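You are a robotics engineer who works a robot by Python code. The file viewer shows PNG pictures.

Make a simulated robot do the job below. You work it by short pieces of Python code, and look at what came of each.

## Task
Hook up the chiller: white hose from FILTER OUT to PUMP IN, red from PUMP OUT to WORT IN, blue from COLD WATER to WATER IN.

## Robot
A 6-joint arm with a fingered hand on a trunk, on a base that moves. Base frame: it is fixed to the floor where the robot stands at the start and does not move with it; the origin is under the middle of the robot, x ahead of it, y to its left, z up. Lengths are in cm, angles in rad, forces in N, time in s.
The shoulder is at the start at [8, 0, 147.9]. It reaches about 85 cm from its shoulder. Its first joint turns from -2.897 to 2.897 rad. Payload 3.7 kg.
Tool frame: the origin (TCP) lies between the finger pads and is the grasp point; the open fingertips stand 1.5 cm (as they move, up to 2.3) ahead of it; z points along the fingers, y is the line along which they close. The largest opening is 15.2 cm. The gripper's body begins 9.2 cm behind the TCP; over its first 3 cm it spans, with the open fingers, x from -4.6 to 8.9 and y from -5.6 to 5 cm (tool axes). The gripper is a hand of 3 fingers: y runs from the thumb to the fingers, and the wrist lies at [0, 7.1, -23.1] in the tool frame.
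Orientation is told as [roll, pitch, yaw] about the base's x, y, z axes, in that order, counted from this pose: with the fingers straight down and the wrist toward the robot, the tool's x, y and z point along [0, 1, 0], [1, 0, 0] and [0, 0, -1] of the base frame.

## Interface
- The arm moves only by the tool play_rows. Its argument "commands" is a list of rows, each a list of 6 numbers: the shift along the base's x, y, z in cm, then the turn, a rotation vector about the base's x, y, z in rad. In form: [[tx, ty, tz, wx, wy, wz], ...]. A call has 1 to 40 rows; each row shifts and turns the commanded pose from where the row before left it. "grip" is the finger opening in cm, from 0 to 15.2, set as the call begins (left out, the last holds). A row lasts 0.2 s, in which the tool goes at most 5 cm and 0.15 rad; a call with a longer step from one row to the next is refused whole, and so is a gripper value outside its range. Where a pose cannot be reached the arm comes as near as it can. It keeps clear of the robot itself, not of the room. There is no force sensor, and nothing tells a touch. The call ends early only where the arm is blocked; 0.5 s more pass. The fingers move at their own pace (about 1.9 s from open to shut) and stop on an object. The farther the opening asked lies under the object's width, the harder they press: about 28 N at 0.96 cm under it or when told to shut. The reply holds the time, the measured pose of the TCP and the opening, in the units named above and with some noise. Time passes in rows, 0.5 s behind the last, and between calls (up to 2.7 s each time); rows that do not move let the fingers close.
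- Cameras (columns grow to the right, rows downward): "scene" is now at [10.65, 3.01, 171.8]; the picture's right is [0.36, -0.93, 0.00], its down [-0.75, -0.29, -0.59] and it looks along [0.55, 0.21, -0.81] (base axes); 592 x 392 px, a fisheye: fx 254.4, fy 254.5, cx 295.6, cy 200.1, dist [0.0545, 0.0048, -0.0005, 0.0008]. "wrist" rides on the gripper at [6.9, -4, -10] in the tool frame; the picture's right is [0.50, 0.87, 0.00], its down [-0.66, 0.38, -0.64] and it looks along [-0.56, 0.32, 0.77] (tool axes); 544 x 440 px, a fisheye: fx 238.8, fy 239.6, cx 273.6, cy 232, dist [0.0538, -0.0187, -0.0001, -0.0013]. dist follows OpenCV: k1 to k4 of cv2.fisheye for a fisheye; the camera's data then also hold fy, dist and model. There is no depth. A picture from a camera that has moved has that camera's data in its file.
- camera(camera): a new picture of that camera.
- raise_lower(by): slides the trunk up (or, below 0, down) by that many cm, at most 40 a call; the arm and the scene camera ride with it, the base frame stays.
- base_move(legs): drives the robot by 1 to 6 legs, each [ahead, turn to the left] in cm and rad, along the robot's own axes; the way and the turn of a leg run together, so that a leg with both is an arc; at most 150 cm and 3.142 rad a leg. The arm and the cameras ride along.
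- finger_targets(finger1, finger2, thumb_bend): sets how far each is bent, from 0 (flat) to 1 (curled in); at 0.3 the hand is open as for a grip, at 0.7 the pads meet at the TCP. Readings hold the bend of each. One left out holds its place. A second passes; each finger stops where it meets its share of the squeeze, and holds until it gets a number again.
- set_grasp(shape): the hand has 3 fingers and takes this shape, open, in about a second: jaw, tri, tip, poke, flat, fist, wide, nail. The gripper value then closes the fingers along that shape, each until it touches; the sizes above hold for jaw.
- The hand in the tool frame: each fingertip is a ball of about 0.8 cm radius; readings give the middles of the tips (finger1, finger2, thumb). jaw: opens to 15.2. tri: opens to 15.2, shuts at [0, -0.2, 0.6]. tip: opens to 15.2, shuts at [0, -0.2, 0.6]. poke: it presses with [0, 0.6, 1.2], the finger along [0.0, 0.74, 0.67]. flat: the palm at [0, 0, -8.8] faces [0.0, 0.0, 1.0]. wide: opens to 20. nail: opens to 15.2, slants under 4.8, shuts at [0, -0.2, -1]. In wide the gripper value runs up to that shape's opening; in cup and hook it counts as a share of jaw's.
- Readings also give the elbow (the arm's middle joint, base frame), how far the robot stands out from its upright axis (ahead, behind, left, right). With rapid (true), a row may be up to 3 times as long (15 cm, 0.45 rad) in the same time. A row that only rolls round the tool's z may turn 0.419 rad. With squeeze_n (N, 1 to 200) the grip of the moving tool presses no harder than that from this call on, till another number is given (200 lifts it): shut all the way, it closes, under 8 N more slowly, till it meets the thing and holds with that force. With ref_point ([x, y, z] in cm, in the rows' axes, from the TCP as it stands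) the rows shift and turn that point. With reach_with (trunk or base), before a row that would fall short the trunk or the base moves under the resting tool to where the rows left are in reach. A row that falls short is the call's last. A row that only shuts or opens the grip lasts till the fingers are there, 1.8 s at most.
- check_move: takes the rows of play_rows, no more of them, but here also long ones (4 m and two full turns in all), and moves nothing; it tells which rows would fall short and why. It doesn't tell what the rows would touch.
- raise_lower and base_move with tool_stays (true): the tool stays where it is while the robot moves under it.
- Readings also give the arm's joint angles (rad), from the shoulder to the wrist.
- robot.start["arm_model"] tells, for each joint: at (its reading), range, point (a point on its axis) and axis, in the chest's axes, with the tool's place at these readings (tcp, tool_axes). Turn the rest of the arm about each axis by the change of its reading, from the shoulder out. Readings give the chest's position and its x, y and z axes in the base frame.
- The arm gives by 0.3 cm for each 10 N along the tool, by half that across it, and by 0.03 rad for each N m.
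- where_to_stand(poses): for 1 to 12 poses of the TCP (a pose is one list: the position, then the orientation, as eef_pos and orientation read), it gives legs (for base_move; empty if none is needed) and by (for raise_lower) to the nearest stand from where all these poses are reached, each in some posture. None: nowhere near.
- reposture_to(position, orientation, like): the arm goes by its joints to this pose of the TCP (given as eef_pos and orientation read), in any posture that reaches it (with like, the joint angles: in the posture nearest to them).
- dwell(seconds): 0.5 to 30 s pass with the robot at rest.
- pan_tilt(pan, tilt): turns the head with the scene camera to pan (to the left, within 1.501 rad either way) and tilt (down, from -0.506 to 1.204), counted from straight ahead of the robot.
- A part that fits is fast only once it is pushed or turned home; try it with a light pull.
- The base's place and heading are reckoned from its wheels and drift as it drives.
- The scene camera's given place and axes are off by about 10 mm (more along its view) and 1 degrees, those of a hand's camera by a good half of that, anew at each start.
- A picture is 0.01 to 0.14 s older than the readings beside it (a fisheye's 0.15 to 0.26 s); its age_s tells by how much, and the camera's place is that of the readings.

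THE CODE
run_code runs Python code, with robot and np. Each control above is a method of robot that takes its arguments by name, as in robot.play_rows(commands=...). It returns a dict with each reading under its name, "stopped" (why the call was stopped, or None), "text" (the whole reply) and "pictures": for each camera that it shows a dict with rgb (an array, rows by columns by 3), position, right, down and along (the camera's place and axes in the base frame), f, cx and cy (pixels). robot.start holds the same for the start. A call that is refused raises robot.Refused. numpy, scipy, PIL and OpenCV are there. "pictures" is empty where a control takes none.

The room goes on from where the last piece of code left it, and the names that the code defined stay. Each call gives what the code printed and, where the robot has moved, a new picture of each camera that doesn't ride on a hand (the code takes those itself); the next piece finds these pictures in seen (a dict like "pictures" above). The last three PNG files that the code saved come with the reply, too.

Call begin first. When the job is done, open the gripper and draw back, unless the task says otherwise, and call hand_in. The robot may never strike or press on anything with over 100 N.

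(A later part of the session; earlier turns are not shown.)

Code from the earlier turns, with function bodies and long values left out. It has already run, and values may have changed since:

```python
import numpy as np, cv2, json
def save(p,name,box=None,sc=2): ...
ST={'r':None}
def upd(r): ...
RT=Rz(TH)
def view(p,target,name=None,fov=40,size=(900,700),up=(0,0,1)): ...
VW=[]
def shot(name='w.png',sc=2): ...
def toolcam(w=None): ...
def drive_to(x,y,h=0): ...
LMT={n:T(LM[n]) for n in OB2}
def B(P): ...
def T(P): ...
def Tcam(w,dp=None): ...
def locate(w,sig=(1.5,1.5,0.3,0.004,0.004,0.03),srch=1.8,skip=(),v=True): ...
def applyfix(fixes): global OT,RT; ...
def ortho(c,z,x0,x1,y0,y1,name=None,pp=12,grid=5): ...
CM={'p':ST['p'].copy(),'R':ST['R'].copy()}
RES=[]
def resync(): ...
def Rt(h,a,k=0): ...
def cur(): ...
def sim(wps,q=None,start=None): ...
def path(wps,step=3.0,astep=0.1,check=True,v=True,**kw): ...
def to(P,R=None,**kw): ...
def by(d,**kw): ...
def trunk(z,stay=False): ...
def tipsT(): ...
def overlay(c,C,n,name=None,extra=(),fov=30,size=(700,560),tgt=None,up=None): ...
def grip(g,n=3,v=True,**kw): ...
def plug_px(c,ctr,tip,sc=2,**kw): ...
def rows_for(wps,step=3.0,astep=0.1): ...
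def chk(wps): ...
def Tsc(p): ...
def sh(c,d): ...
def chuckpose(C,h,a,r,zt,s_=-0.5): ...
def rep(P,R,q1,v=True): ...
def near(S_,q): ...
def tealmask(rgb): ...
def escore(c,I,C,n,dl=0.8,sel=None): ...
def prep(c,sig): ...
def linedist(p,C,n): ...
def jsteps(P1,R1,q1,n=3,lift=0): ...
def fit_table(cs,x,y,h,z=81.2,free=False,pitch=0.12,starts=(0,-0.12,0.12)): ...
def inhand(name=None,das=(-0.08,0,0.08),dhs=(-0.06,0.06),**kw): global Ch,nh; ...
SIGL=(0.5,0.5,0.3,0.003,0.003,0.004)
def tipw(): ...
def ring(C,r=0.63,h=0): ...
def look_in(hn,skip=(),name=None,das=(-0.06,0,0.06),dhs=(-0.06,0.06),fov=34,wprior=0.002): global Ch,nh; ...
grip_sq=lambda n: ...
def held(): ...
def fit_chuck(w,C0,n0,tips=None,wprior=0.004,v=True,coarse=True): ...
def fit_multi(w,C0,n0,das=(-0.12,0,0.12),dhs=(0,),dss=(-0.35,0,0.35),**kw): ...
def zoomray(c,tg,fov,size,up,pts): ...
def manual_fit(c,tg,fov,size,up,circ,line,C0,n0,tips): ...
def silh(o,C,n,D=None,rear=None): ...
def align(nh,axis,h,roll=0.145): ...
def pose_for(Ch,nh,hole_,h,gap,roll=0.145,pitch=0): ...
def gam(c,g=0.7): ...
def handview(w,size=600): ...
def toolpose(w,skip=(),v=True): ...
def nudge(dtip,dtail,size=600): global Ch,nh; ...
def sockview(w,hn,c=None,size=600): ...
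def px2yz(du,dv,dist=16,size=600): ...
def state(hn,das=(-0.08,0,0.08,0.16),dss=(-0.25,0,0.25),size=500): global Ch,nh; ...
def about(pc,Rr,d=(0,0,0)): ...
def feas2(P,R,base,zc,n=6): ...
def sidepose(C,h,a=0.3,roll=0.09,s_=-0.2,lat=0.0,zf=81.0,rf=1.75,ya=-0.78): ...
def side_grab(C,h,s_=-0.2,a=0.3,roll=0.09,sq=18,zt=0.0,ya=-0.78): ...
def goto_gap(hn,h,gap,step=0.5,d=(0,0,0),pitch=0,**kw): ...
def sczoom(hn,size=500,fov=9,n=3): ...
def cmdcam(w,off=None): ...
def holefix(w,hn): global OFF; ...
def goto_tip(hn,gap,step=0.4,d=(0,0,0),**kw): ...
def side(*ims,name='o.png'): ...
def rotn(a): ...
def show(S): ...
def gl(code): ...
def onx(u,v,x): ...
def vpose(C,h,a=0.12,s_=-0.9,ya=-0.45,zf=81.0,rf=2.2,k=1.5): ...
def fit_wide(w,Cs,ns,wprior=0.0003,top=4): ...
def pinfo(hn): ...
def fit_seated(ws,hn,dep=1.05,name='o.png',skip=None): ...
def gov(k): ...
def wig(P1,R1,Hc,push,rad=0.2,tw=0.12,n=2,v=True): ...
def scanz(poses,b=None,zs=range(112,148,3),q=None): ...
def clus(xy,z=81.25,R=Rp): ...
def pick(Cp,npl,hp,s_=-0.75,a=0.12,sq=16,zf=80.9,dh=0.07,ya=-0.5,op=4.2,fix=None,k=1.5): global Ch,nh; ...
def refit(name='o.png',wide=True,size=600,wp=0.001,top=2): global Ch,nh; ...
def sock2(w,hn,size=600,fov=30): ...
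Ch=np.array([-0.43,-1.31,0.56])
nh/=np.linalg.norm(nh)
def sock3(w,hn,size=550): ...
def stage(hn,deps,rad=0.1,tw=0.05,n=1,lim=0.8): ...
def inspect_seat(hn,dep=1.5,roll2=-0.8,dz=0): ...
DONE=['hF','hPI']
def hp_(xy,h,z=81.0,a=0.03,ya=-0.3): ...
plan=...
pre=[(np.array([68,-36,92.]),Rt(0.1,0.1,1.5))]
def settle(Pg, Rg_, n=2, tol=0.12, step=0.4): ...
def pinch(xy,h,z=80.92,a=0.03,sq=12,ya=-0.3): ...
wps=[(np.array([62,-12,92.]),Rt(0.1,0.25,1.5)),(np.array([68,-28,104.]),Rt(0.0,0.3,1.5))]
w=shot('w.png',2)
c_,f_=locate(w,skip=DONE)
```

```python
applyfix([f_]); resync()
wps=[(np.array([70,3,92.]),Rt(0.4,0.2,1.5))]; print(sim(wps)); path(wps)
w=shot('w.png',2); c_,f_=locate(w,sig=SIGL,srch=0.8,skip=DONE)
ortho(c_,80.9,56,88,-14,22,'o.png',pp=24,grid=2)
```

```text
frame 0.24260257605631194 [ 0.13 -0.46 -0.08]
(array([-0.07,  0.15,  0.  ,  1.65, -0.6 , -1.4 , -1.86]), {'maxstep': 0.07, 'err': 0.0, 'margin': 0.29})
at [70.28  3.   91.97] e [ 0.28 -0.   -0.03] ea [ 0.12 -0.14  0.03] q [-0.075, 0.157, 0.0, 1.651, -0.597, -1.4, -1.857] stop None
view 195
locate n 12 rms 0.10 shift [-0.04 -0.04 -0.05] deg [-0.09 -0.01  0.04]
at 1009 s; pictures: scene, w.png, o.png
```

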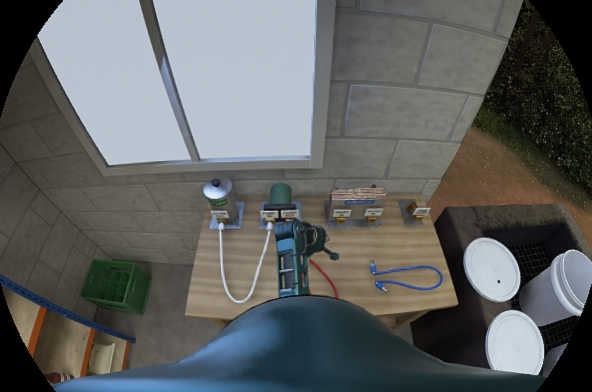

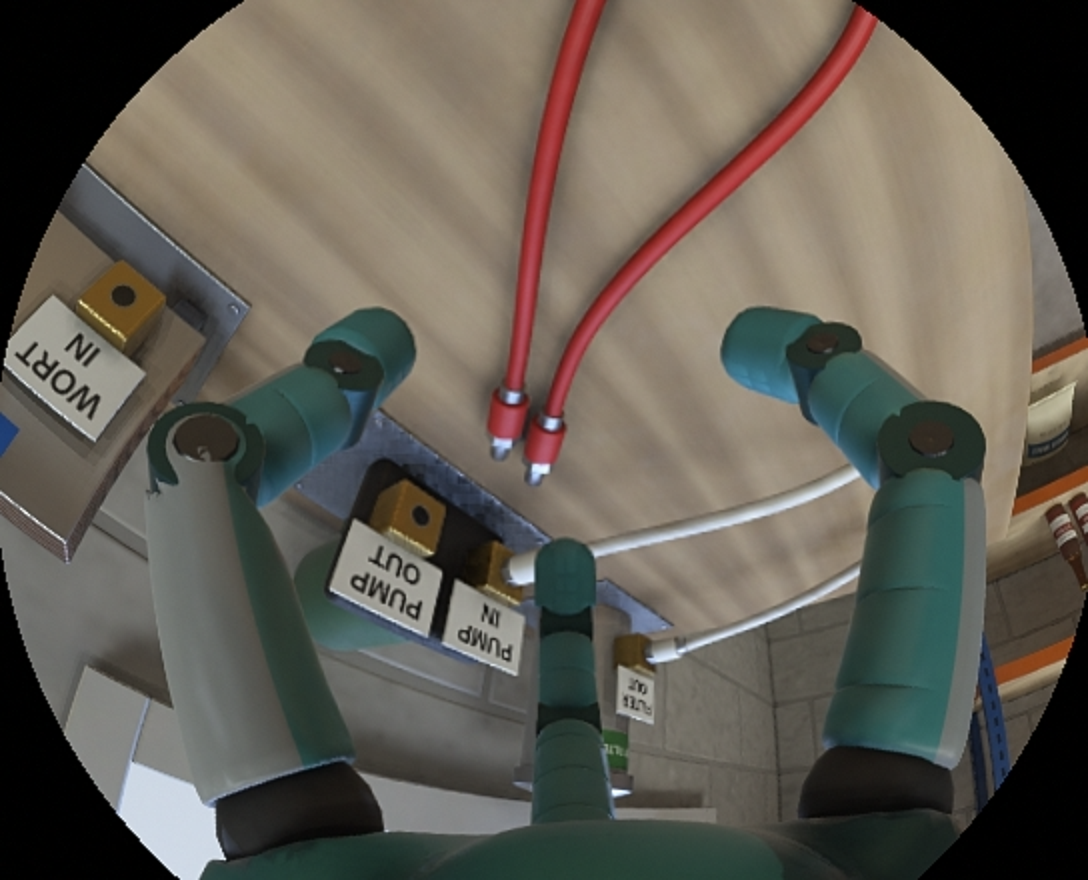

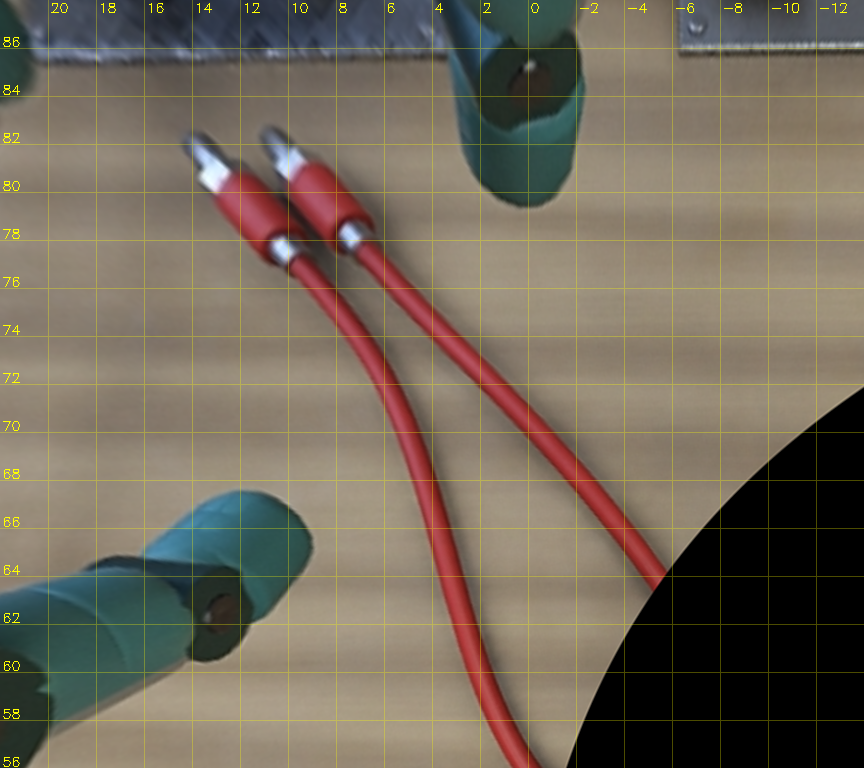

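```python
grip(0,8,squeeze_n=5,v=False)
Rp=Rt(0.6,0.05,1.5)
wps=[clus([58,-3.3],86,Rp),clus([58,-3.3],81.8,Rp),clus([57,4],81.1,Rp),clus([55.5,10],81.1,Rp)]
print(sim(wps))
path(wps[:1]); settle(*wps[1],step=1.0); to(*clus([58,-3.3],81.1,Rp),step=0.4); print(tipsT())
path(wps[2:],step=0.8); print(tipsT())
by([0,-1,0],step=0.8,v=False); by([0,0,4],step=1.5,v=False)
path([(np.array([69,5,92.]),Rt(0.1,0.2,1.5))]); grip(9,4,v=False)
w=shot(None); c_,f_=locate(w,sig=SIGL,srch=0.8,skip=DONE)
ortho(c_,80.9,56,88,-14,22,'o.png',pp=24,grid=2)
```

```text
(array([-0.42, -0.14,  0.  ,  1.61, -0.7 , -1.33, -1.63]), {'maxstep': 0.1, 'err': 0.0, 'margin': 0.64})
at [57.74 -3.26 86.6 ] e [-0.23  0.05 -0.  ] ea [ 0.08 -0.22 -0.14] q [0.136, -0.143, 0.0, 1.798, -0.506, -1.157, -2.213] stop None
settled e [-0.08  0.06 -0.01]
at [58.01 -3.37 81.72] e [ 0.04 -0.06  0.02] ea [-0.02 -0.08 -0.19] q [0.134, -0.12, 0.0, 1.593, -0.559, -1.005, -2.105] stop None
[[57.19 -3.37 81.04]
 [58.45 -2.65 81.05]
 [58.4  -3.87 81.07]]
at [55.39  9.89 81.9 ] e [-0.08 -0.09  0.2 ] ea [-0.03 -0.16 -0.25] q [-0.417, -0.145, 0.0, 1.616, -0.7, -1.332, -1.621] stop None
[[54.57  9.9  81.22]
 [55.83 10.61 81.35]
 [55.78  9.4  81.25]]
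at [69.03  4.9  91.94] e [ 0.03 -0.1  -0.06] ea [-0.06 -0.01 -0.19] q [-0.18, 0.188, 0.0, 1.604, -0.712, -1.632, -1.534] stop None
view 196
locate n 9 rms 0.07 shift [-0.03 -0.06 -0.11] deg [-0.01  0.03 -0.  ]
at 1027 s; pictures: scene, o.png
```

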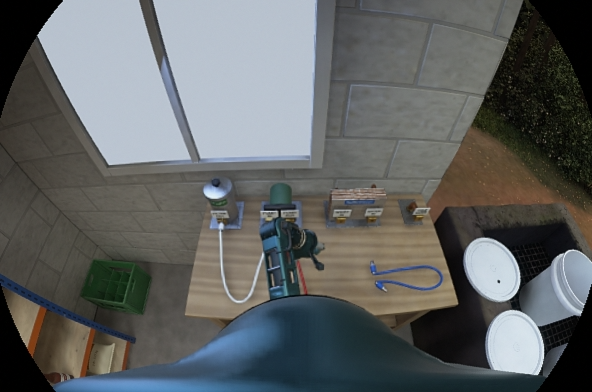

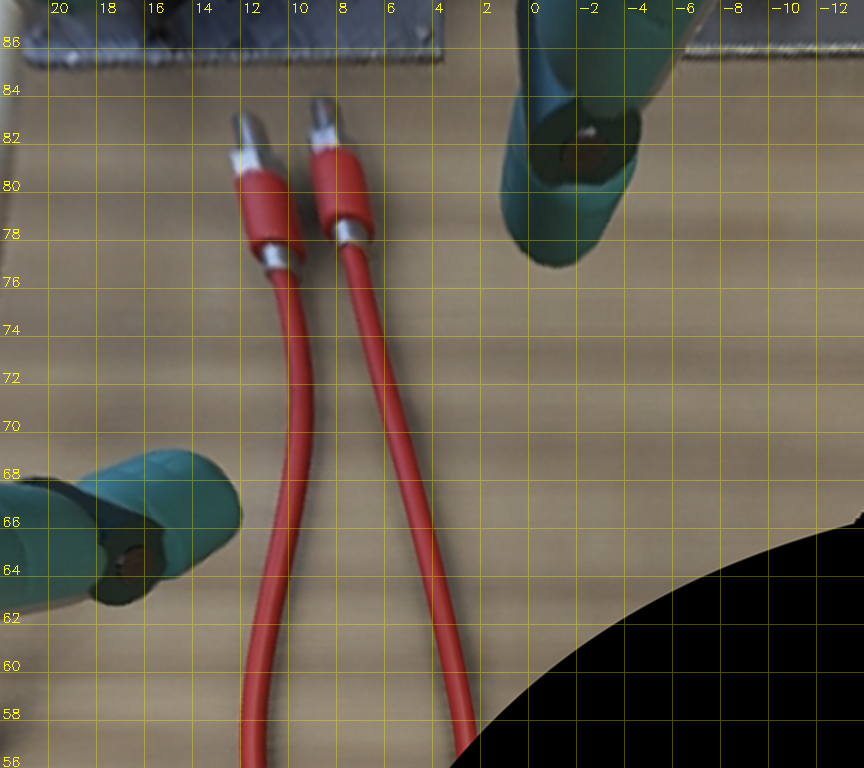

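```python
grip(0,8,squeeze_n=5,v=False)
Rp=Rt(0.3,0.05,1.5)
wps=[clus([66,7.1],85,Rp),clus([66,7.1],81.9,Rp),clus([66.5,3],81.1,Rp),clus([66.5,-1.0],81.1,Rp)]
path(wps[:1]); settle(*wps[1],step=1.0); to(*clus([66,7.1],81.1,Rp),step=0.4); print(tipsT())
path(wps[2:],step=0.7); print(tipsT())
by([0,0.8,0],step=0.8,v=False); by([0,0,4],step=1.5,v=False)
path([(np.array([72,3,91.]),Rt(0.1,0.2,1.5))]); grip(9,4,v=False)
w=shot(None); c_,f_=locate(w,sig=SIGL,srch=0.8,skip=DONE)
ortho(c_,80.9,60,88,-16,20,'o.png',pp=24,grid=2)
```

```text
at [66.07  7.13 85.5 ] e [ 0.1   0.04 -0.1 ] ea [ 0.09 -0.09 -0.14] q [-0.237, 0.175, 0.0, 1.396, -0.693, -1.484, -1.593] stop None
settled e [ 0.08 -0.03 -0.03]
at [65.88  7.1  81.78] e [-0.09  0.01  0.08] ea [ 0.09 -0.09 -0.14] q [-0.239, 0.199, 0.0, 1.215, -0.709, -1.365, -1.491] stop None
[[65.14  7.27 81.13]
 [66.48  7.69 81.08]
 [66.12  6.46 81.11]]
at [66.55 -0.97 81.69] e [ 0.08  0.04 -0.01] ea [ 0.2  -0.06 -0.14] q [-0.005, 0.188, 0.0, 1.232, -0.691, -1.22, -1.679] stop None
[[65.81 -0.81 81.04]
 [67.15 -0.39 80.99]
 [66.79 -1.62 81.01]]
at [72.24  2.75 91.09] e [ 0.24 -0.25  0.09] ea [-0.01 -0.46 -0.25] q [-0.11, 0.265, 0.0, 1.459, -0.696, -1.532, -1.538] stop None
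view 197
locate n 7 rms 0.10 shift [ 0.02 -0.15 -0.09] deg [ 0.02 -0.    0.02]
at 1044 s; pictures: scene, o.png
```

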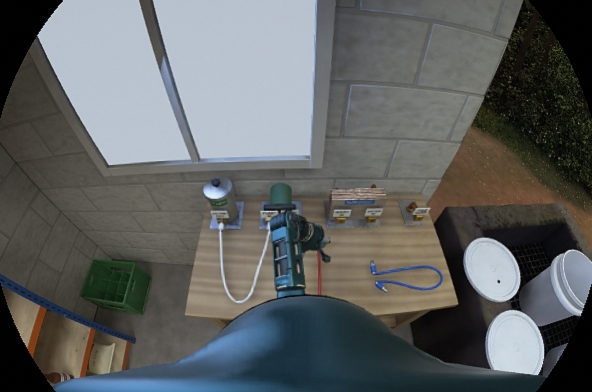

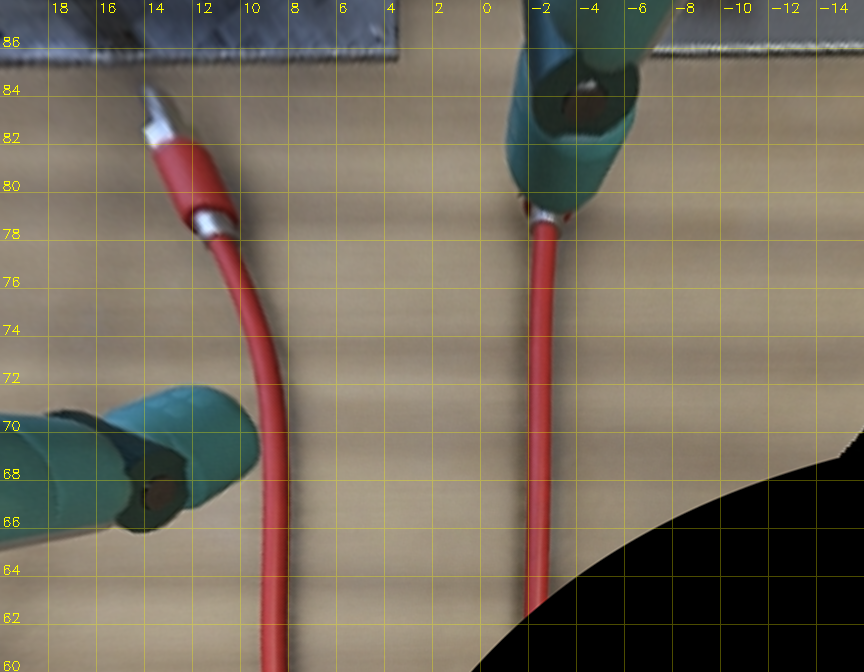

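```python
grip(0,8,squeeze_n=5,v=False)
Rp=Rt(0.15,0.05,1.5)
wps=[clus([73,12.2],85,Rp),clus([73,12.2],81.9,Rp),clus([73,8],81.1,Rp),clus([72.5,5.6],81.1,Rp)]
path(wps[:1]); settle(*wps[1],step=1.0); to(*clus([73,12.2],81.1,Rp),step=0.4); print(tipsT())
path(wps[2:],step=0.7); print(tipsT())
by([0,0.8,0],step=0.8,v=False); by([0,0,4],step=1.5,v=False)
path([(np.array([77,5,88.]),Rt(0.25,0.15,1.5))]); grip(6,4,v=False)
w=shot('w.png',2); c_,f_=locate(w,sig=SIGL,srch=0.8,skip=DONE)
ortho(c_,80.9,66,88,-10,16,'o.png',pp=24,grid=2)
```

```text
at [73.01 12.16 85.72] e [ 0.04 -0.04  0.12] ea [ 0.1   0.07 -0.08] q [-0.318, 0.506, 0.0, 0.88, -0.696, -1.489, -1.3] stop None
settled e [-0.06 -0.04  0.1 ]
at [72.84 12.27 81.83] e [-0.13  0.08  0.13] ea [ 0.13 -0.1  -0.08] q [-0.318, 0.604, 0.0, 0.536, -0.724, -1.302, -1.138] stop None
[[72.26 12.56 81.06]
 [73.53 12.79 81.25]
 [72.93 11.58 81.12]]
at [72.47  5.63 81.82] e [-0.    0.03  0.12] ea [ 0.24 -0.08 -0.14] q [-0.171, 0.482, 0.0, 0.766, -0.728, -1.292, -1.316] stop None
[[71.86  5.86 80.97]
 [73.16  6.15 81.24]
 [72.67  4.9  81.05]]
at [76.93  4.86 88.14] e [-0.07 -0.14  0.14] ea [-0.1   0.15 -0.25] q [-0.136, 0.457, 0.0, 1.049, -0.7, -1.33, -1.527] stop None
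view 198
locate n 8 rms 0.06 shift [ 0.01 -0.19 -0.12] deg [-0.06  0.    0.13]
at 1062 s; pictures: scene, w.png, o.png
```

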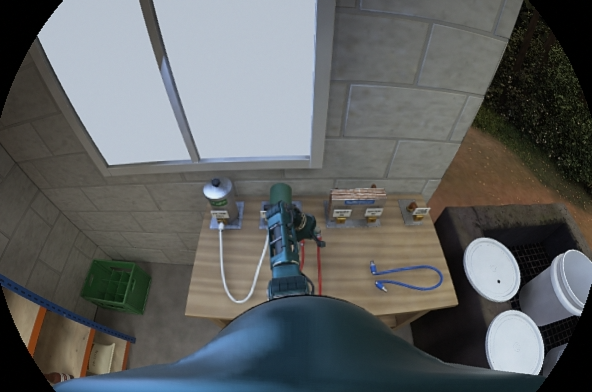

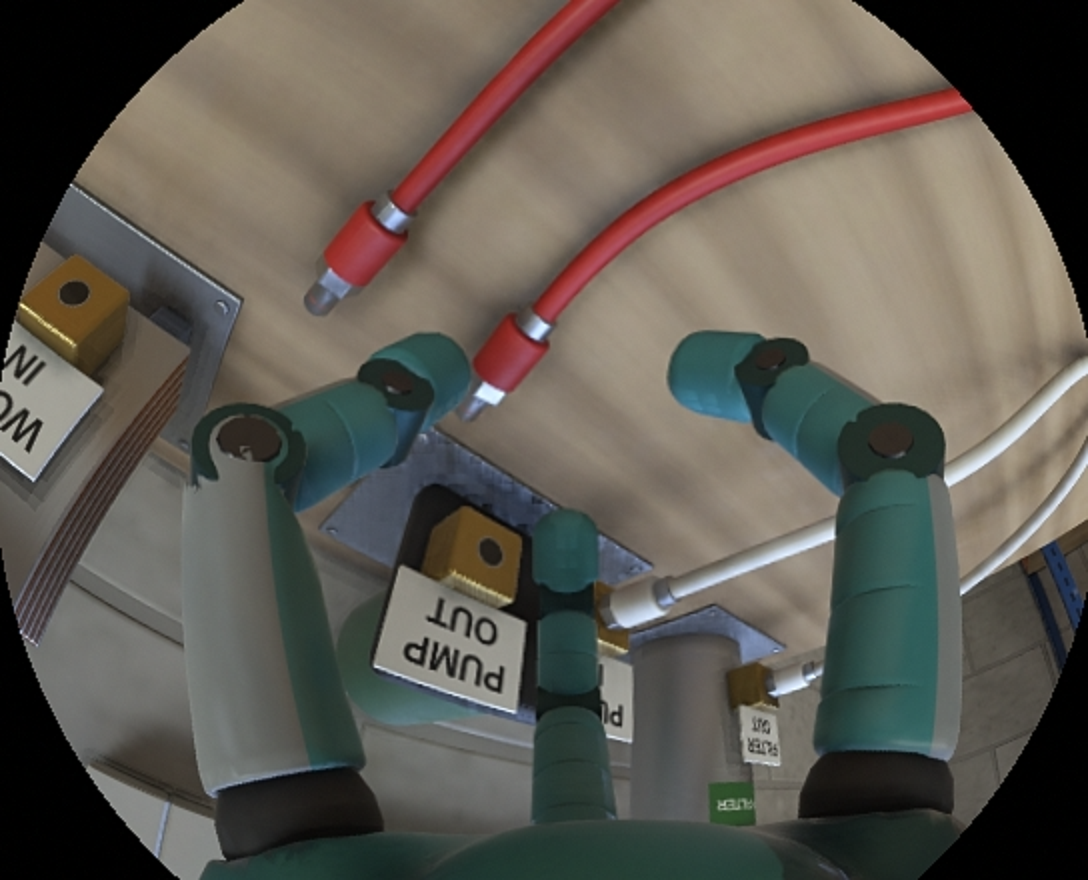

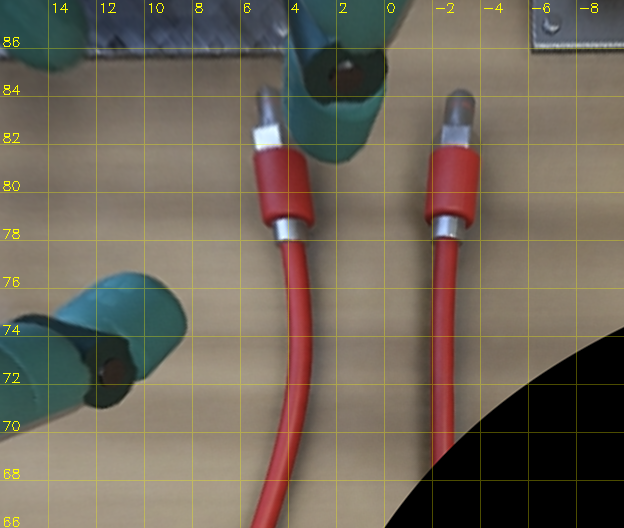

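```python
trunk(130,stay=True); resync()
Cp,npl,hp=plug_px(Tcam(w),(510,353),(467,415),free=False)
Pg,Rgr=vpose(Cp,hp+0.07,zf=84.5,s_=-0.7,ya=-0.5); settle(Pg,Rgr,step=1.0); grip(4.6,3,v=False)
w=shot(None); cT=Tcam(w); Cp,npl,hp=fit_table([cT],Cp[0],Cp[1],hp); im1=overlay(gam(cT),Cp,npl,fov=30,size=(500,500))
def pick(Cp,npl,hp,s_=-0.7,a=0.12,sq=18,zf=80.9,dh=0.07,ya=-0.5,op=4.2,k=1.5):
    global Ch,nh
    kw=dict(a=a,s_=s_,ya=ya,k=k); grip(op,3,v=False)
    Pg,Rg_=vpose(Cp,hp+dh,zf=81.6,**kw); settle(Pg,Rg_,step=0.8)
    Pg,Rg_=vpose(Cp,hp+dh,zf=zf,**kw); to(Pg,Rg_,step=0.3); print(tipsT())
    grip(0,8,squeeze_n=sq)
    Ch=Rg_.T@(Cp-T(ST['p'])); nh=Rg_.T@npl; print('expected',Ch,nh)
pick(Cp,npl,hp,s_=-0.65,a=0.13)
by([0,0,1.5],step=0.5); tg=np.array([-1.8,-1.0,0.5])
w,im=refit(None); side(im1,im)
```

```text
chest [18.46, 9.87, 130.04] None [76.93  4.87 88.19]
plug [79.88  4.29 81.2 ] h 5.9 pitch 6.9 score 0.449
settled e [ 0.08 -0.16  0.15]
view 199
plug [79.78  4.22 81.2 ] h 5.5 pitch 6.9 score 0.417
settled e [0.06 0.09 0.05]
at [79.07  4.56 81.91] e [ 0.08 -0.03  0.16] ea [0.1  0.08 0.47] q [-0.127, 0.546, 0.0, 1.232, -0.686, -1.595, -1.665] stop None
[[76.41  5.56 80.95]
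 [81.36  6.37 81.66]
 [79.65  1.63 81.28]]
bend [0.69, 0.69, 0.62] tips [[1.0, 0.57, 0.54], [-1.23, 0.7, 0.19], [-0.07, -2.24, 0.63]] 2.53
expected [-0.6  -0.47  0.79] [-1.   -0.07  0.01]
at [78.9   4.41 83.51] e [-0.08 -0.18  0.26] ea [0.05 0.07 0.47] q [-0.127, 0.548, 0.0, 1.288, -0.689, -1.639, -1.702] stop None
view 200
tips [[0.88, 0.51, 0.4], [-1.1, 0.61, 0.18], [-0.07, -2.24, 0.63]]
score 0.422 C [-1.55 -0.81  0.82] n [-0.982, -0.185, -0.023] a_eff -1.3 tip [-5.05 -1.47  0.73] d [0.97 1.47 1.69] s [-2.62 -0.69 -1.19]
score 0.419 C [-1.79 -0.77  1.18] n [-0.979, -0.185, -0.087] a_eff -5.1 tip [-5.27 -1.42  0.87] d [1.28 1.63 1.89] s [-2.78 -0.84 -1.36]
at 1080 s; pictures: scene, o.png
```

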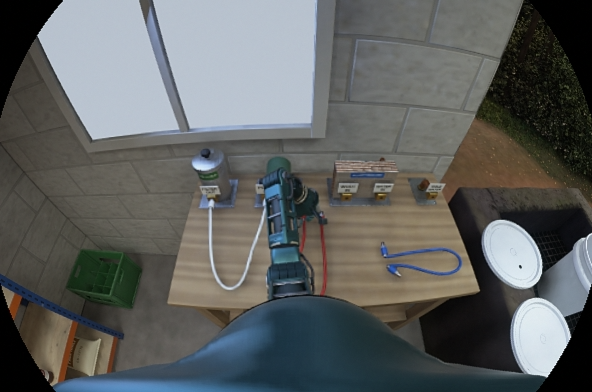

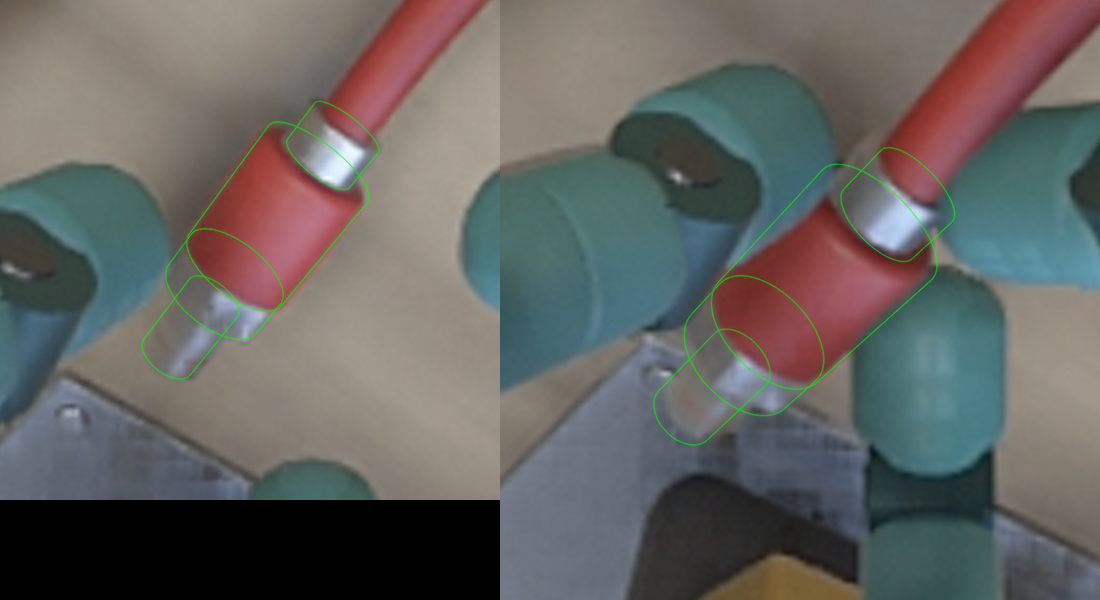

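```python
Ch=np.array([-1.35,-0.88,0.6]); nh=np.array([-0.983,-0.18,0.0]); nh/=np.linalg.norm(nh); ROLL=-0.05
P1,R1=pose_for(Ch,nh,LMT['hPO'],0.013,2.5,roll=ROLL); Pf,Rf=pose_for(Ch,nh,LMT['hPO'],0.013,-2.0,roll=ROLL,pitch=-0.15)
scanz([(P1,R1),(Pf,Rf)],zs=range(121,134,3))
p,R=cur(); wps=[(p+[-1.0,1.0,1.5],R),(P1,R1)]; print(P1,sim(wps))
path(wps,step=0.6,astep=0.04); by([0,0,0],v=False)
OFF=np.mean(RES[-2:],0)[:3]
w,im=refit(None,wide=False); holefix(w,'hPO'); pinfo('hPO')
side(im,sock2(w,'hPO'))
```

```text
121 q4 1.36 q6 -1.98 q7 -1.9 | q4 0.72 q6 -1.84 q7 -1.8
124 q4 1.31 q6 -1.92 q7 -1.9 | q4 0.62 q6 -1.76 q7 -1.7
127 q4 1.25 q6 -1.86 q7 -1.8 | q4 0.43 q6 -1.65 q7 -1.6
130 q4 1.17 q6 -1.79 q7 -1.7 |   --  
133 q4 1.07 q6 -1.71 q7 -1.7 |   --  
[78.29  9.21 86.06] (array([-0.25,  0.66,  0.  ,  1.16, -0.77, -1.79, -1.72]), {'maxstep': 0.12, 'err': 0.0, 'margin': 0.21})
at [78.37  9.17 86.19] e [ 0.08 -0.04  0.13] ea [0.57 0.11 0.42] q [-0.243, 0.667, 0.0, 1.173, -0.761, -1.792, -1.74] stop None
view 201
tips [[0.86, 0.51, 0.43], [-1.1, 0.61, 0.18], [-0.07, -2.24, 0.63]]
score 0.469 C [-1.32 -0.92  0.55] n [-0.986, -0.152, -0.064] a_eff -3.7 tip [-4.83 -1.46  0.32] d [1.11 1.53 1.5 ] s [-2.36 -0.43 -1.04]
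score 0.466 C [-1.28 -0.93  0.49] n [-0.987, -0.149, -0.054] a_eff -3.1 tip [-4.8  -1.46  0.3 ] d [1.12 1.53 1.48] s [-2.33 -0.39 -1.01]
hole dia 1.29 seen at [0.   0.07 0.04]
OFF [ 0.06 -0.13  0.09]
tip-hole [-2.47 -0.09  0.36] yaw 2.5 pitch 3.6
at 1083 s; pictures: scene, o.png
```

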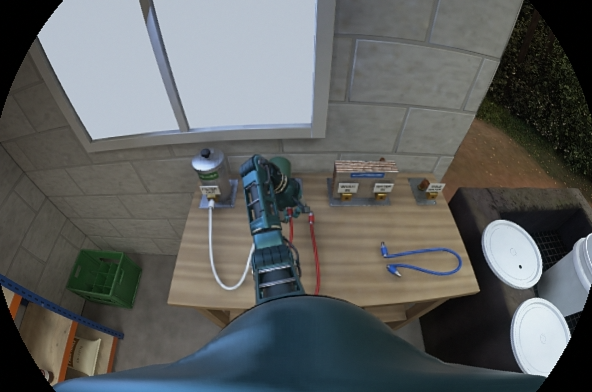

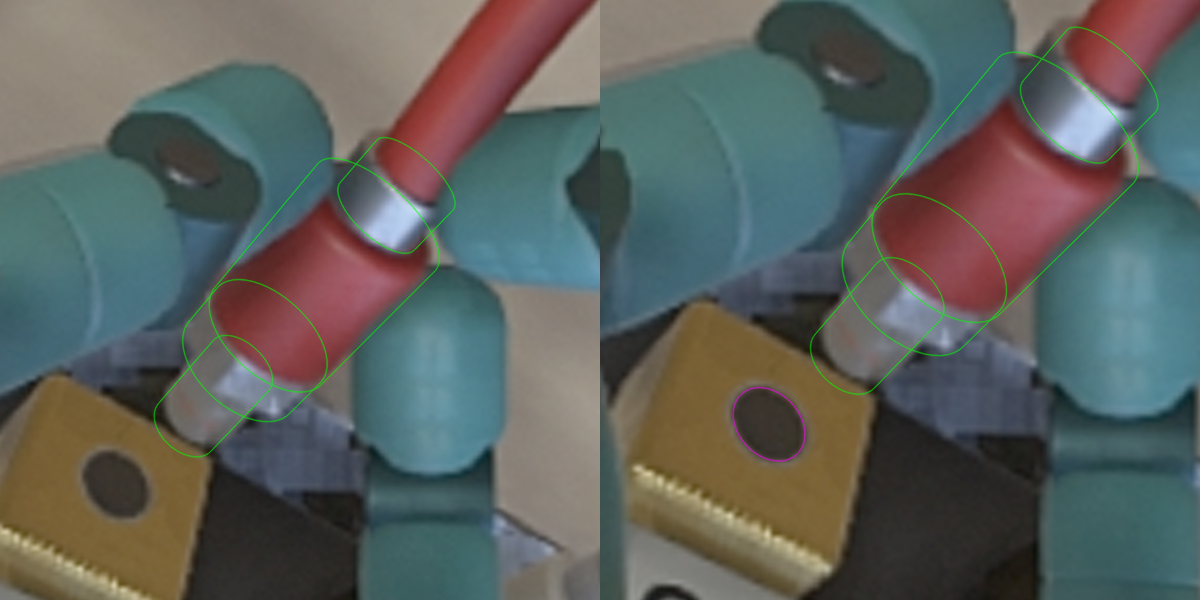

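```python
trunk(125,stay=True)
nh=np.array([-0.987,-0.152,-0.045]); nh/=np.linalg.norm(nh)
goto_gap('hPO',0.013,1.0,step=0.4,pitch=0.01)
w,im=refit(None,wide=False); holefix(w,'hPO'); pinfo('hPO')
side(view(gam(toolcam(w)),Ch+nh*1.5,None,22,(600,600),up=-toolcam(w)['down'])[0],sock3(w,'hPO',600))
```

```text
chest [18.39, 10.0, 125.09] None [78.3   9.08 86.24]
at [79.97  9.43 86.23] e [ 0.17 -0.02  0.31] ea [ 0.7  -0.14  0.31] q [-0.241, 0.792, 0.0, 1.115, -0.782, -1.883, -1.791] stop None
view 202
tips [[0.75, 0.46, 0.36], [-1.1, 0.61, 0.18], [-0.02, -2.34, 0.7]]
score 0.459 C [-1.27 -0.96  0.53] n [-0.987, -0.149, -0.063] a_eff -3.6 tip [-4.78 -1.49  0.31] d [1.14 1.57 1.56] s [-2.19 -0.38 -1.04]
score 0.458 C [-1.23 -0.97  0.48] n [-0.987, -0.148, -0.059] a_eff -3.4 tip [-4.75 -1.5   0.27] d [1.15 1.58 1.54] s [-2.16 -0.35 -1.01]
hole dia 1.34 seen at [ 0.   -0.   -0.19]
OFF [ 0.06 -0.12  0.28]
tip-hole [-1.04 -0.04  0.27] yaw 0.9 pitch 1.6
at 1087 s; pictures: scene, o.png
```

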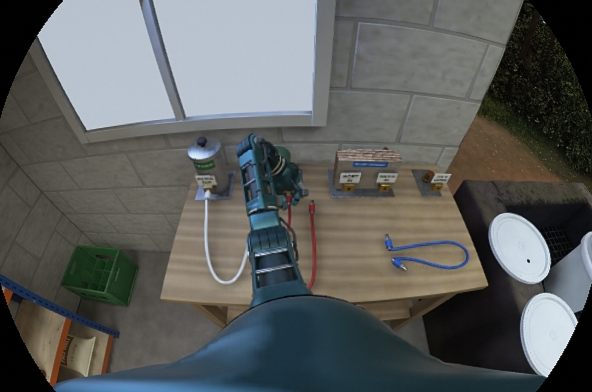

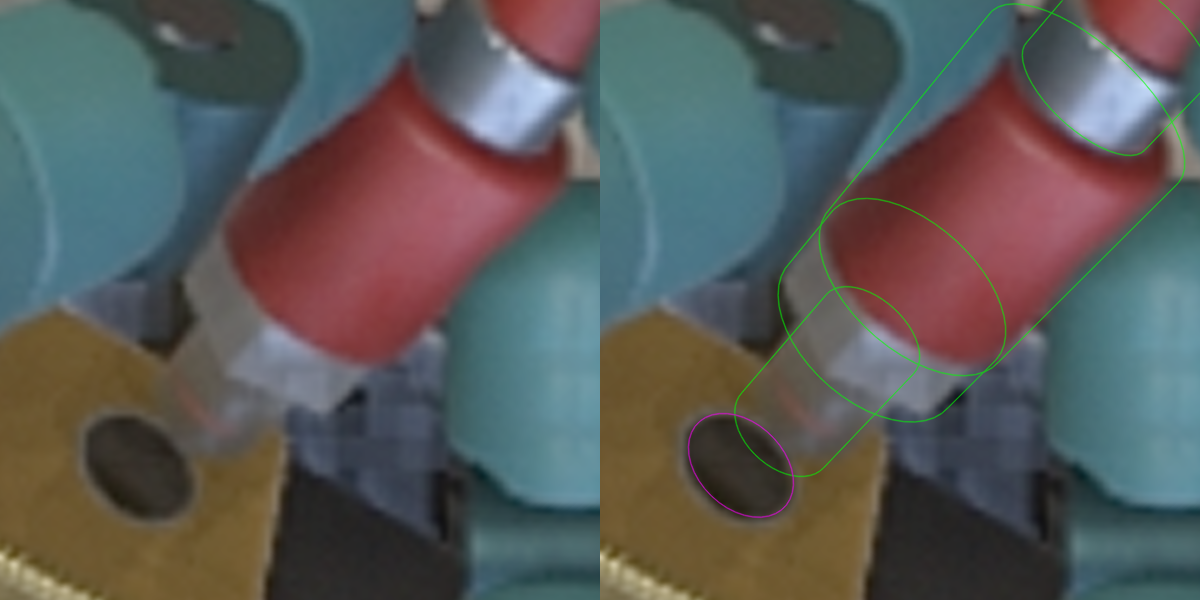

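```python
Ch=np.array([-1.25,-0.96,0.55]); nh=np.array([-0.988,-0.149,-0.04]); nh/=np.linalg.norm(nh)
ims=[]
for gp in (0.15,-0.45):
    goto_tip('hPO',gp,step=0.25); w=shot(None); print(ST['r']['fingertips']); ims.append(sock3(w,'hPO'))
side(*ims)
```

```text
at [80.76  9.3  85.96] e [ 0.06 -0.2   0.21] ea [ 0.68 -0.02  0.31] q [-0.236, 0.822, 0.0, 1.047, -0.773, -1.854, -1.766] stop None
view 203
[[0.75, 0.46, 0.36], [-1.1, 0.61, 0.18], [-0.02, -2.34, 0.7]]
at [81.01  9.34 86.05] e [-0.3  -0.16  0.3 ] ea [0.64 0.26 0.18] q [-0.234, 0.843, 0.0, 0.998, -0.768, -1.84, -1.751] stop None
view 204
[[0.5, 0.26, 0.24], [-1.03, 0.63, 0.21], [-0.02, -2.34, 0.7]]
at 1092 s; pictures: scene, o.png
```

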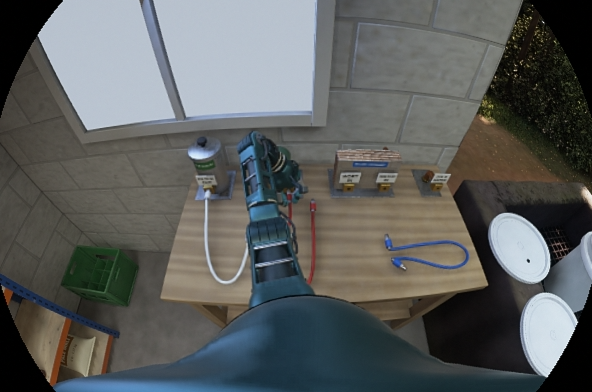

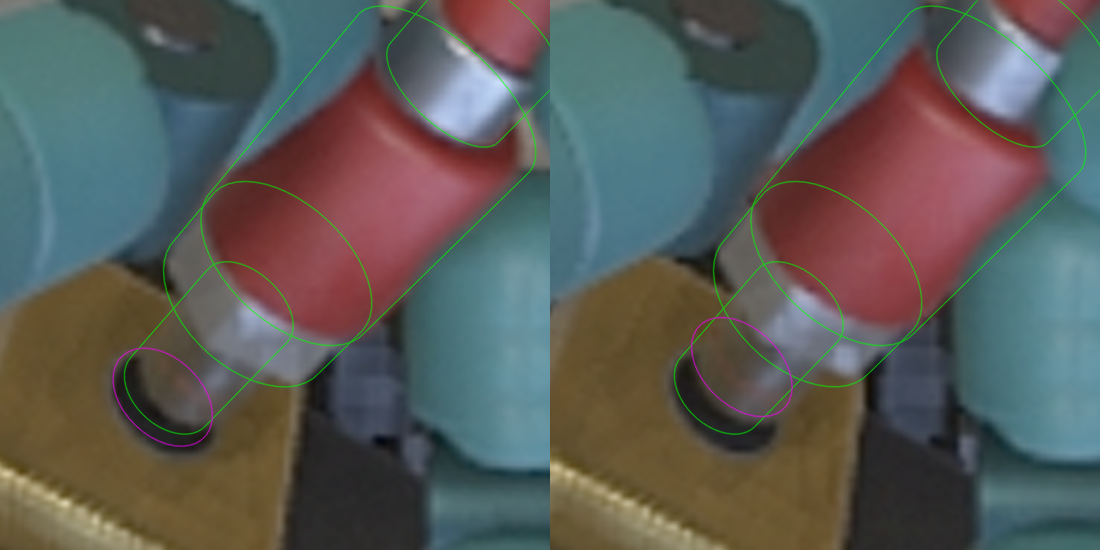

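```python
by([-0.6,0,0],step=0.3); by([0,0,0.25],step=0.2)
w,im=refit(None,wide=True); pinfo('hPO')
side(view(gam(toolcam(w)),Ch+nh*1.5,None,22,(600,600),up=-toolcam(w)['down'])[0],sock3(w,'hPO',600))
```

```text
at [80.86  9.4  85.99] e [ 0.15 -0.1   0.24] ea [ 0.66 -0.2   0.32] q [-0.237, 0.824, 0.0, 1.044, -0.773, -1.852, -1.763] stop None
at [80.73  9.34 86.11] e [ 0.02 -0.16  0.11] ea [ 0.66 -0.2   0.32] q [-0.237, 0.822, 0.0, 1.052, -0.775, -1.857, -1.768] stop None
view 205
tips [[0.43, 0.26, 0.15], [-0.84, 0.51, 0.15], [-0.06, -2.49, 0.72]]
score 0.479 C [-1.48 -0.94  0.79] n [-0.972, -0.135, -0.193] a_eff -11.2 tip [-4.94 -1.42  0.1 ] d [1.38 1.56 1.75] s [-1.89 -0.69 -1.15]
score 0.479 C [-1.34 -0.93  0.72] n [-0.989, -0.106, -0.101] a_eff -5.8 tip [-4.86 -1.31  0.36] d [1.25 1.52 1.69] s [-1.82 -0.59 -1.1 ]
tip-hole [0.02 0.11 0.54] yaw 2.1 pitch 9.1
at 1095 s; pictures: scene, o.png
```

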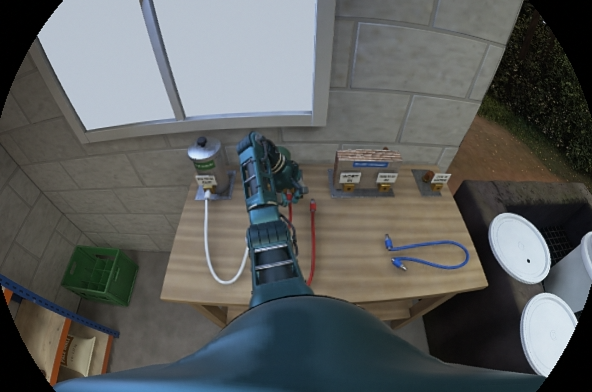

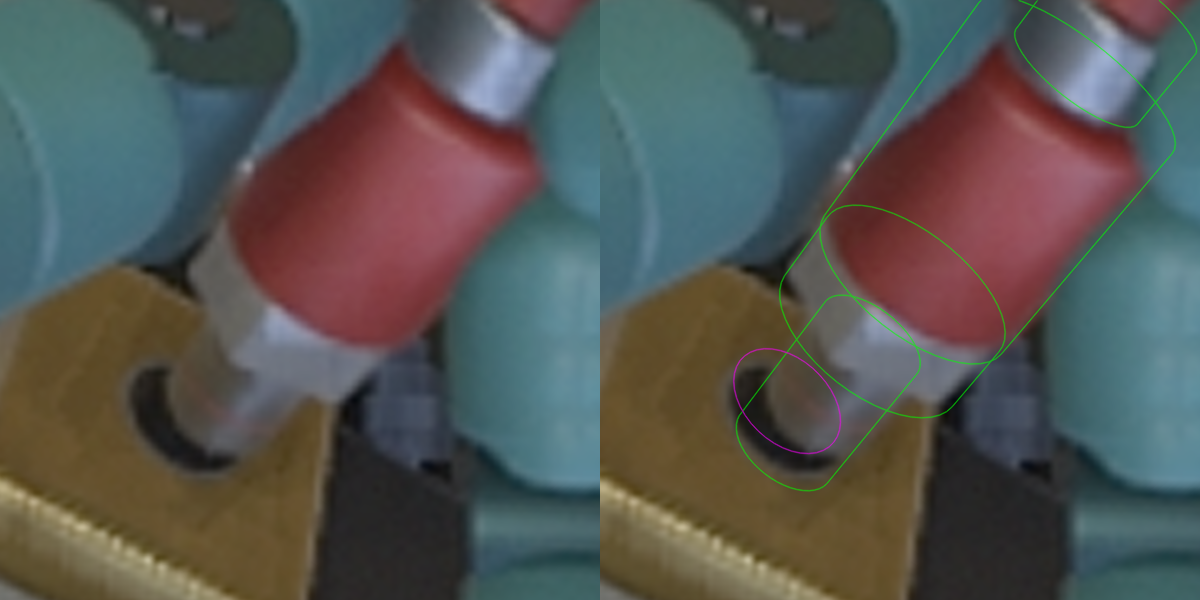

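```python
tcw=toolcam(w); tgt_=Ch+nh*1.5
circ=[(1.24,1.0,[(232,215),(232,240),(252,283),(285,313),(330,339),(370,346),(392,341)]),(-1.24,0.635,[(425,72),(455,100),(490,119),(515,124)]),(-2.0,0.6,[(490,0),(520,28),(555,42)]),(3.5,0.47,[(175,420),(200,450),(230,457)])]
line=[(0.54,[(190,330),(168,385),(300,405),(255,447)]),(1.03,[(420,310),(450,268),(240,195)])]
C1,n1=manual_fit(tcw,tgt_,22,(600,600),-tcw['down'],circ,line,Ch,nh,ST['r']['fingertips'])
Ch,nh=C1,n1; pinfo('hPO'); side(sock3(w,'hPO',600))
```

```text
rms 1.3299090607070845 C [-1.46 -0.96  0.9 ] n [-0.99 -0.08 -0.1 ] tip [-4.99 -1.25  0.54] d [np.float64(1.43), np.float64(1.64), np.float64(1.67)] [-1.89 -0.65 -1.25]
[-0.84 -1.02 -0.33 -0.84 -0.54 -0.72 -0.72  0.99  1.76  1.74  1.33 -2.09 -0.33 -1.08 -0.69  1.08  1.01  3.09 -0.3   2.57  0.28 -1.7  -2.46 -0.8  -0.28  0.4
  0.72]
tip-hole [0.02 0.27 0.1 ] yaw 5.0 pitch 3.6
at 1095 s; pictures: o.png
```

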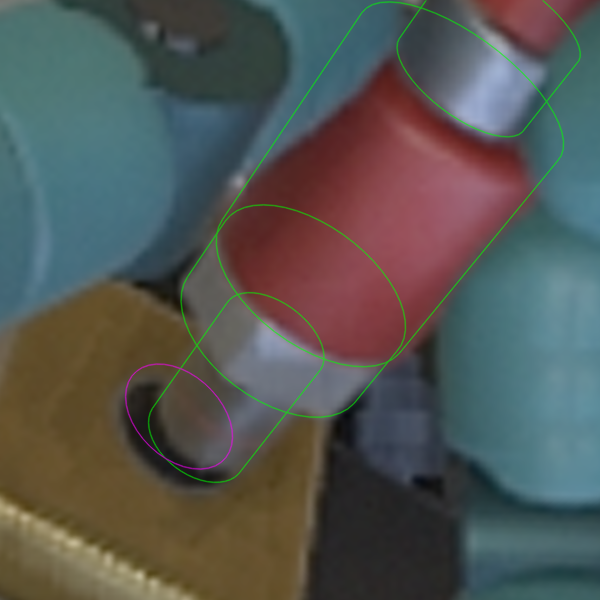

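```python
by([-0.8,0,0],step=0.3,v=False)
goto_gap('hPO',0.013,1.3,step=0.3,pitch=0.02)
w=shot(None); holefix(w,'hPO'); pinfo('hPO'); print(ST['r']['fingertips'])
side(view(gam(toolcam(w)),Ch+nh*1.5,None,22,(600,600),up=-toolcam(w)['down'])[0],sock3(w,'hPO',600))
```

```text
at [79.57  9.66 86.17] e [0.1  0.06 0.05] ea [ 0.62 -0.34  0.2 ] q [-0.241, 0.836, 0.0, 1.026, -0.784, -1.934, -1.731] stop None
view 206
hole dia 1.29 seen at [ 0.   -0.03  0.12]
OFF [ 0.06 -0.09  0.16]
tip-hole [-1.3   0.02 -0.12] yaw 0.7 pitch 1.1
[[0.44, 0.21, 0.2], [-0.84, 0.51, 0.15], [-0.06, -2.49, 0.72]]
at 1097 s; pictures: scene, o.png
```

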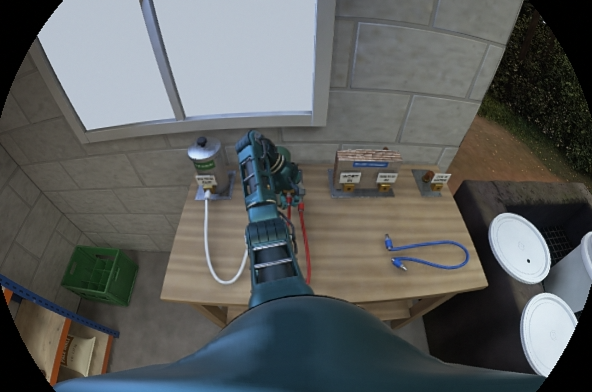

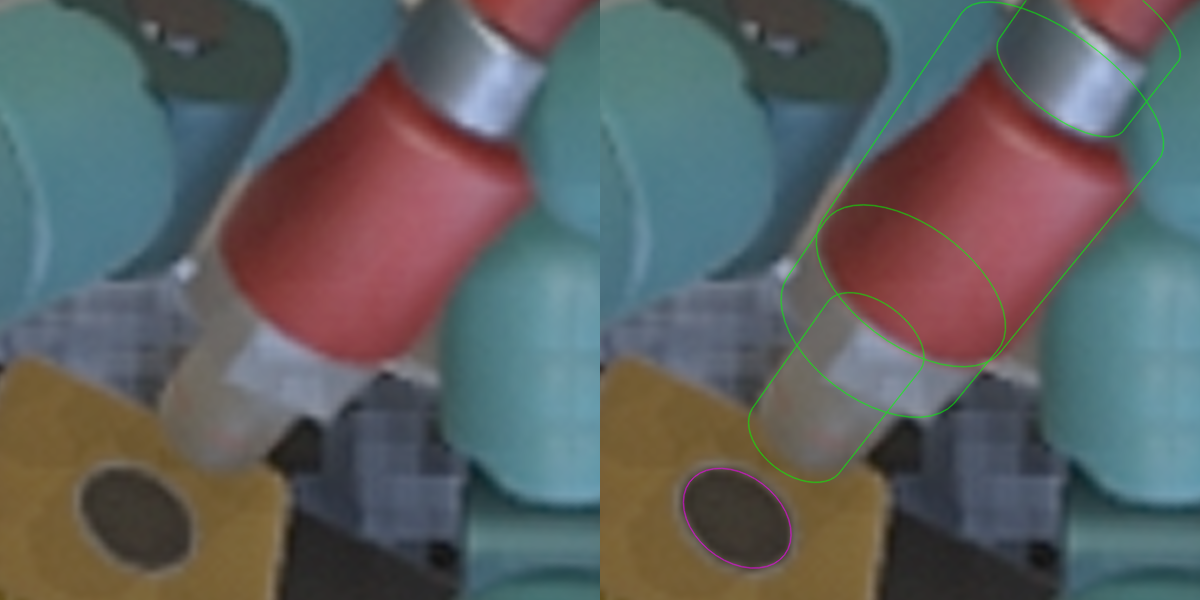

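```python
ims=[]
goto_tip('hPO',0.2,step=0.25,d=(0,-0.03,0.05)); w=shot(None); ims.append(sock3(w,'hPO'))
P1,R1=cur(); Hc=LMT['hPO']-OFF; D0=-0.2
wig(P1,R1,Hc,0.4,rad=0.13,tw=0,n=1); w=shot(None); print(ST['r']['fingertips']); ims.append(sock3(w,'hPO'))
side(*ims)
```

```text
at [80.59  9.49 86.45] e [ 0.03 -0.07  0.16] ea [ 0.62 -0.34  0.2 ] q [-0.234, 0.887, 0.0, 0.93, -0.771, -1.897, -1.7] stop None
view 207
at [81.06  9.55 86.54] e [ 0.09 -0.01  0.25] ea [ 0.62 -0.34  0.2 ] q [-0.234, 0.904, 0.0, 0.894, -0.768, -1.883, -1.688] stop None
view 208
[[0.44, 0.21, 0.2], [-0.84, 0.51, 0.15], [-0.06, -2.49, 0.72]]
at 1102 s; pictures: scene, o.png
```

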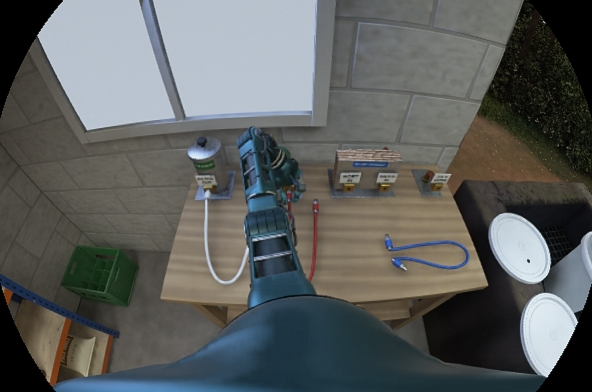

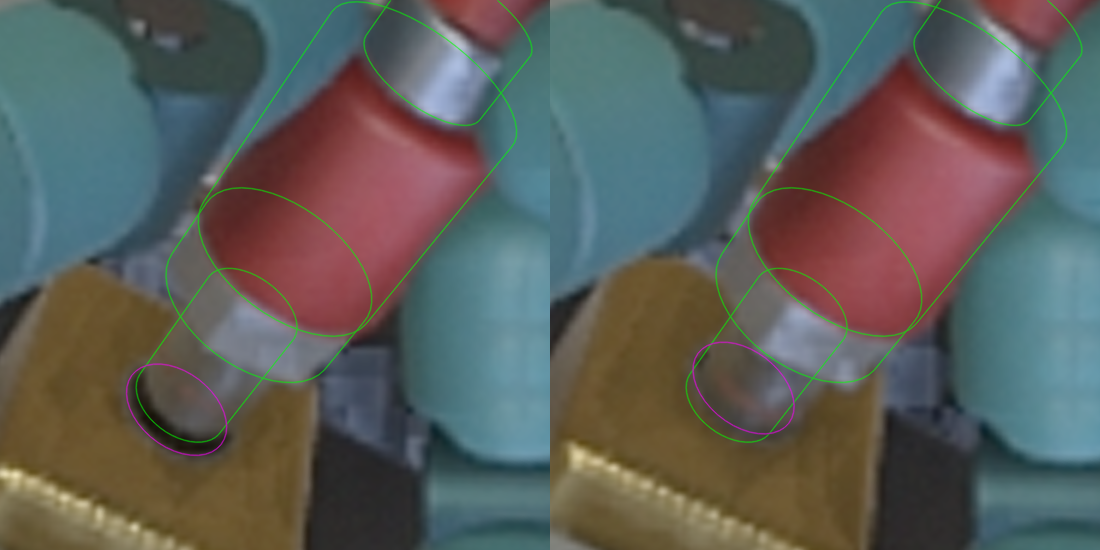

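```python
stage('hPO',(0.7,1.15,1.5),rad=0.1,tw=0.05,n=1); save(VW[-1],'w.png',sc=2)
```

```text
view 209
cmd 0.70 give [-0.    0.08 -0.01] -> hand at 0.70 [[0.44, 0.21, 0.2], [-0.84, 0.51, 0.15], [-0.06, -2.49, 0.72]]
view 210
cmd 1.15 give [-0.04  0.06 -0.08] -> hand at 1.11 [[0.44, 0.21, 0.2], [-0.84, 0.51, 0.15], [-0.06, -2.49, 0.72]]
view 211
cmd 1.50 give [-0.3   0.13 -0.1 ] -> hand at 1.20 [[0.44, 0.21, 0.2], [-0.93, 0.55, 0.14], [-0.06, -2.49, 0.72]]
at 1112 s; pictures: scene, o.png, w.png
```

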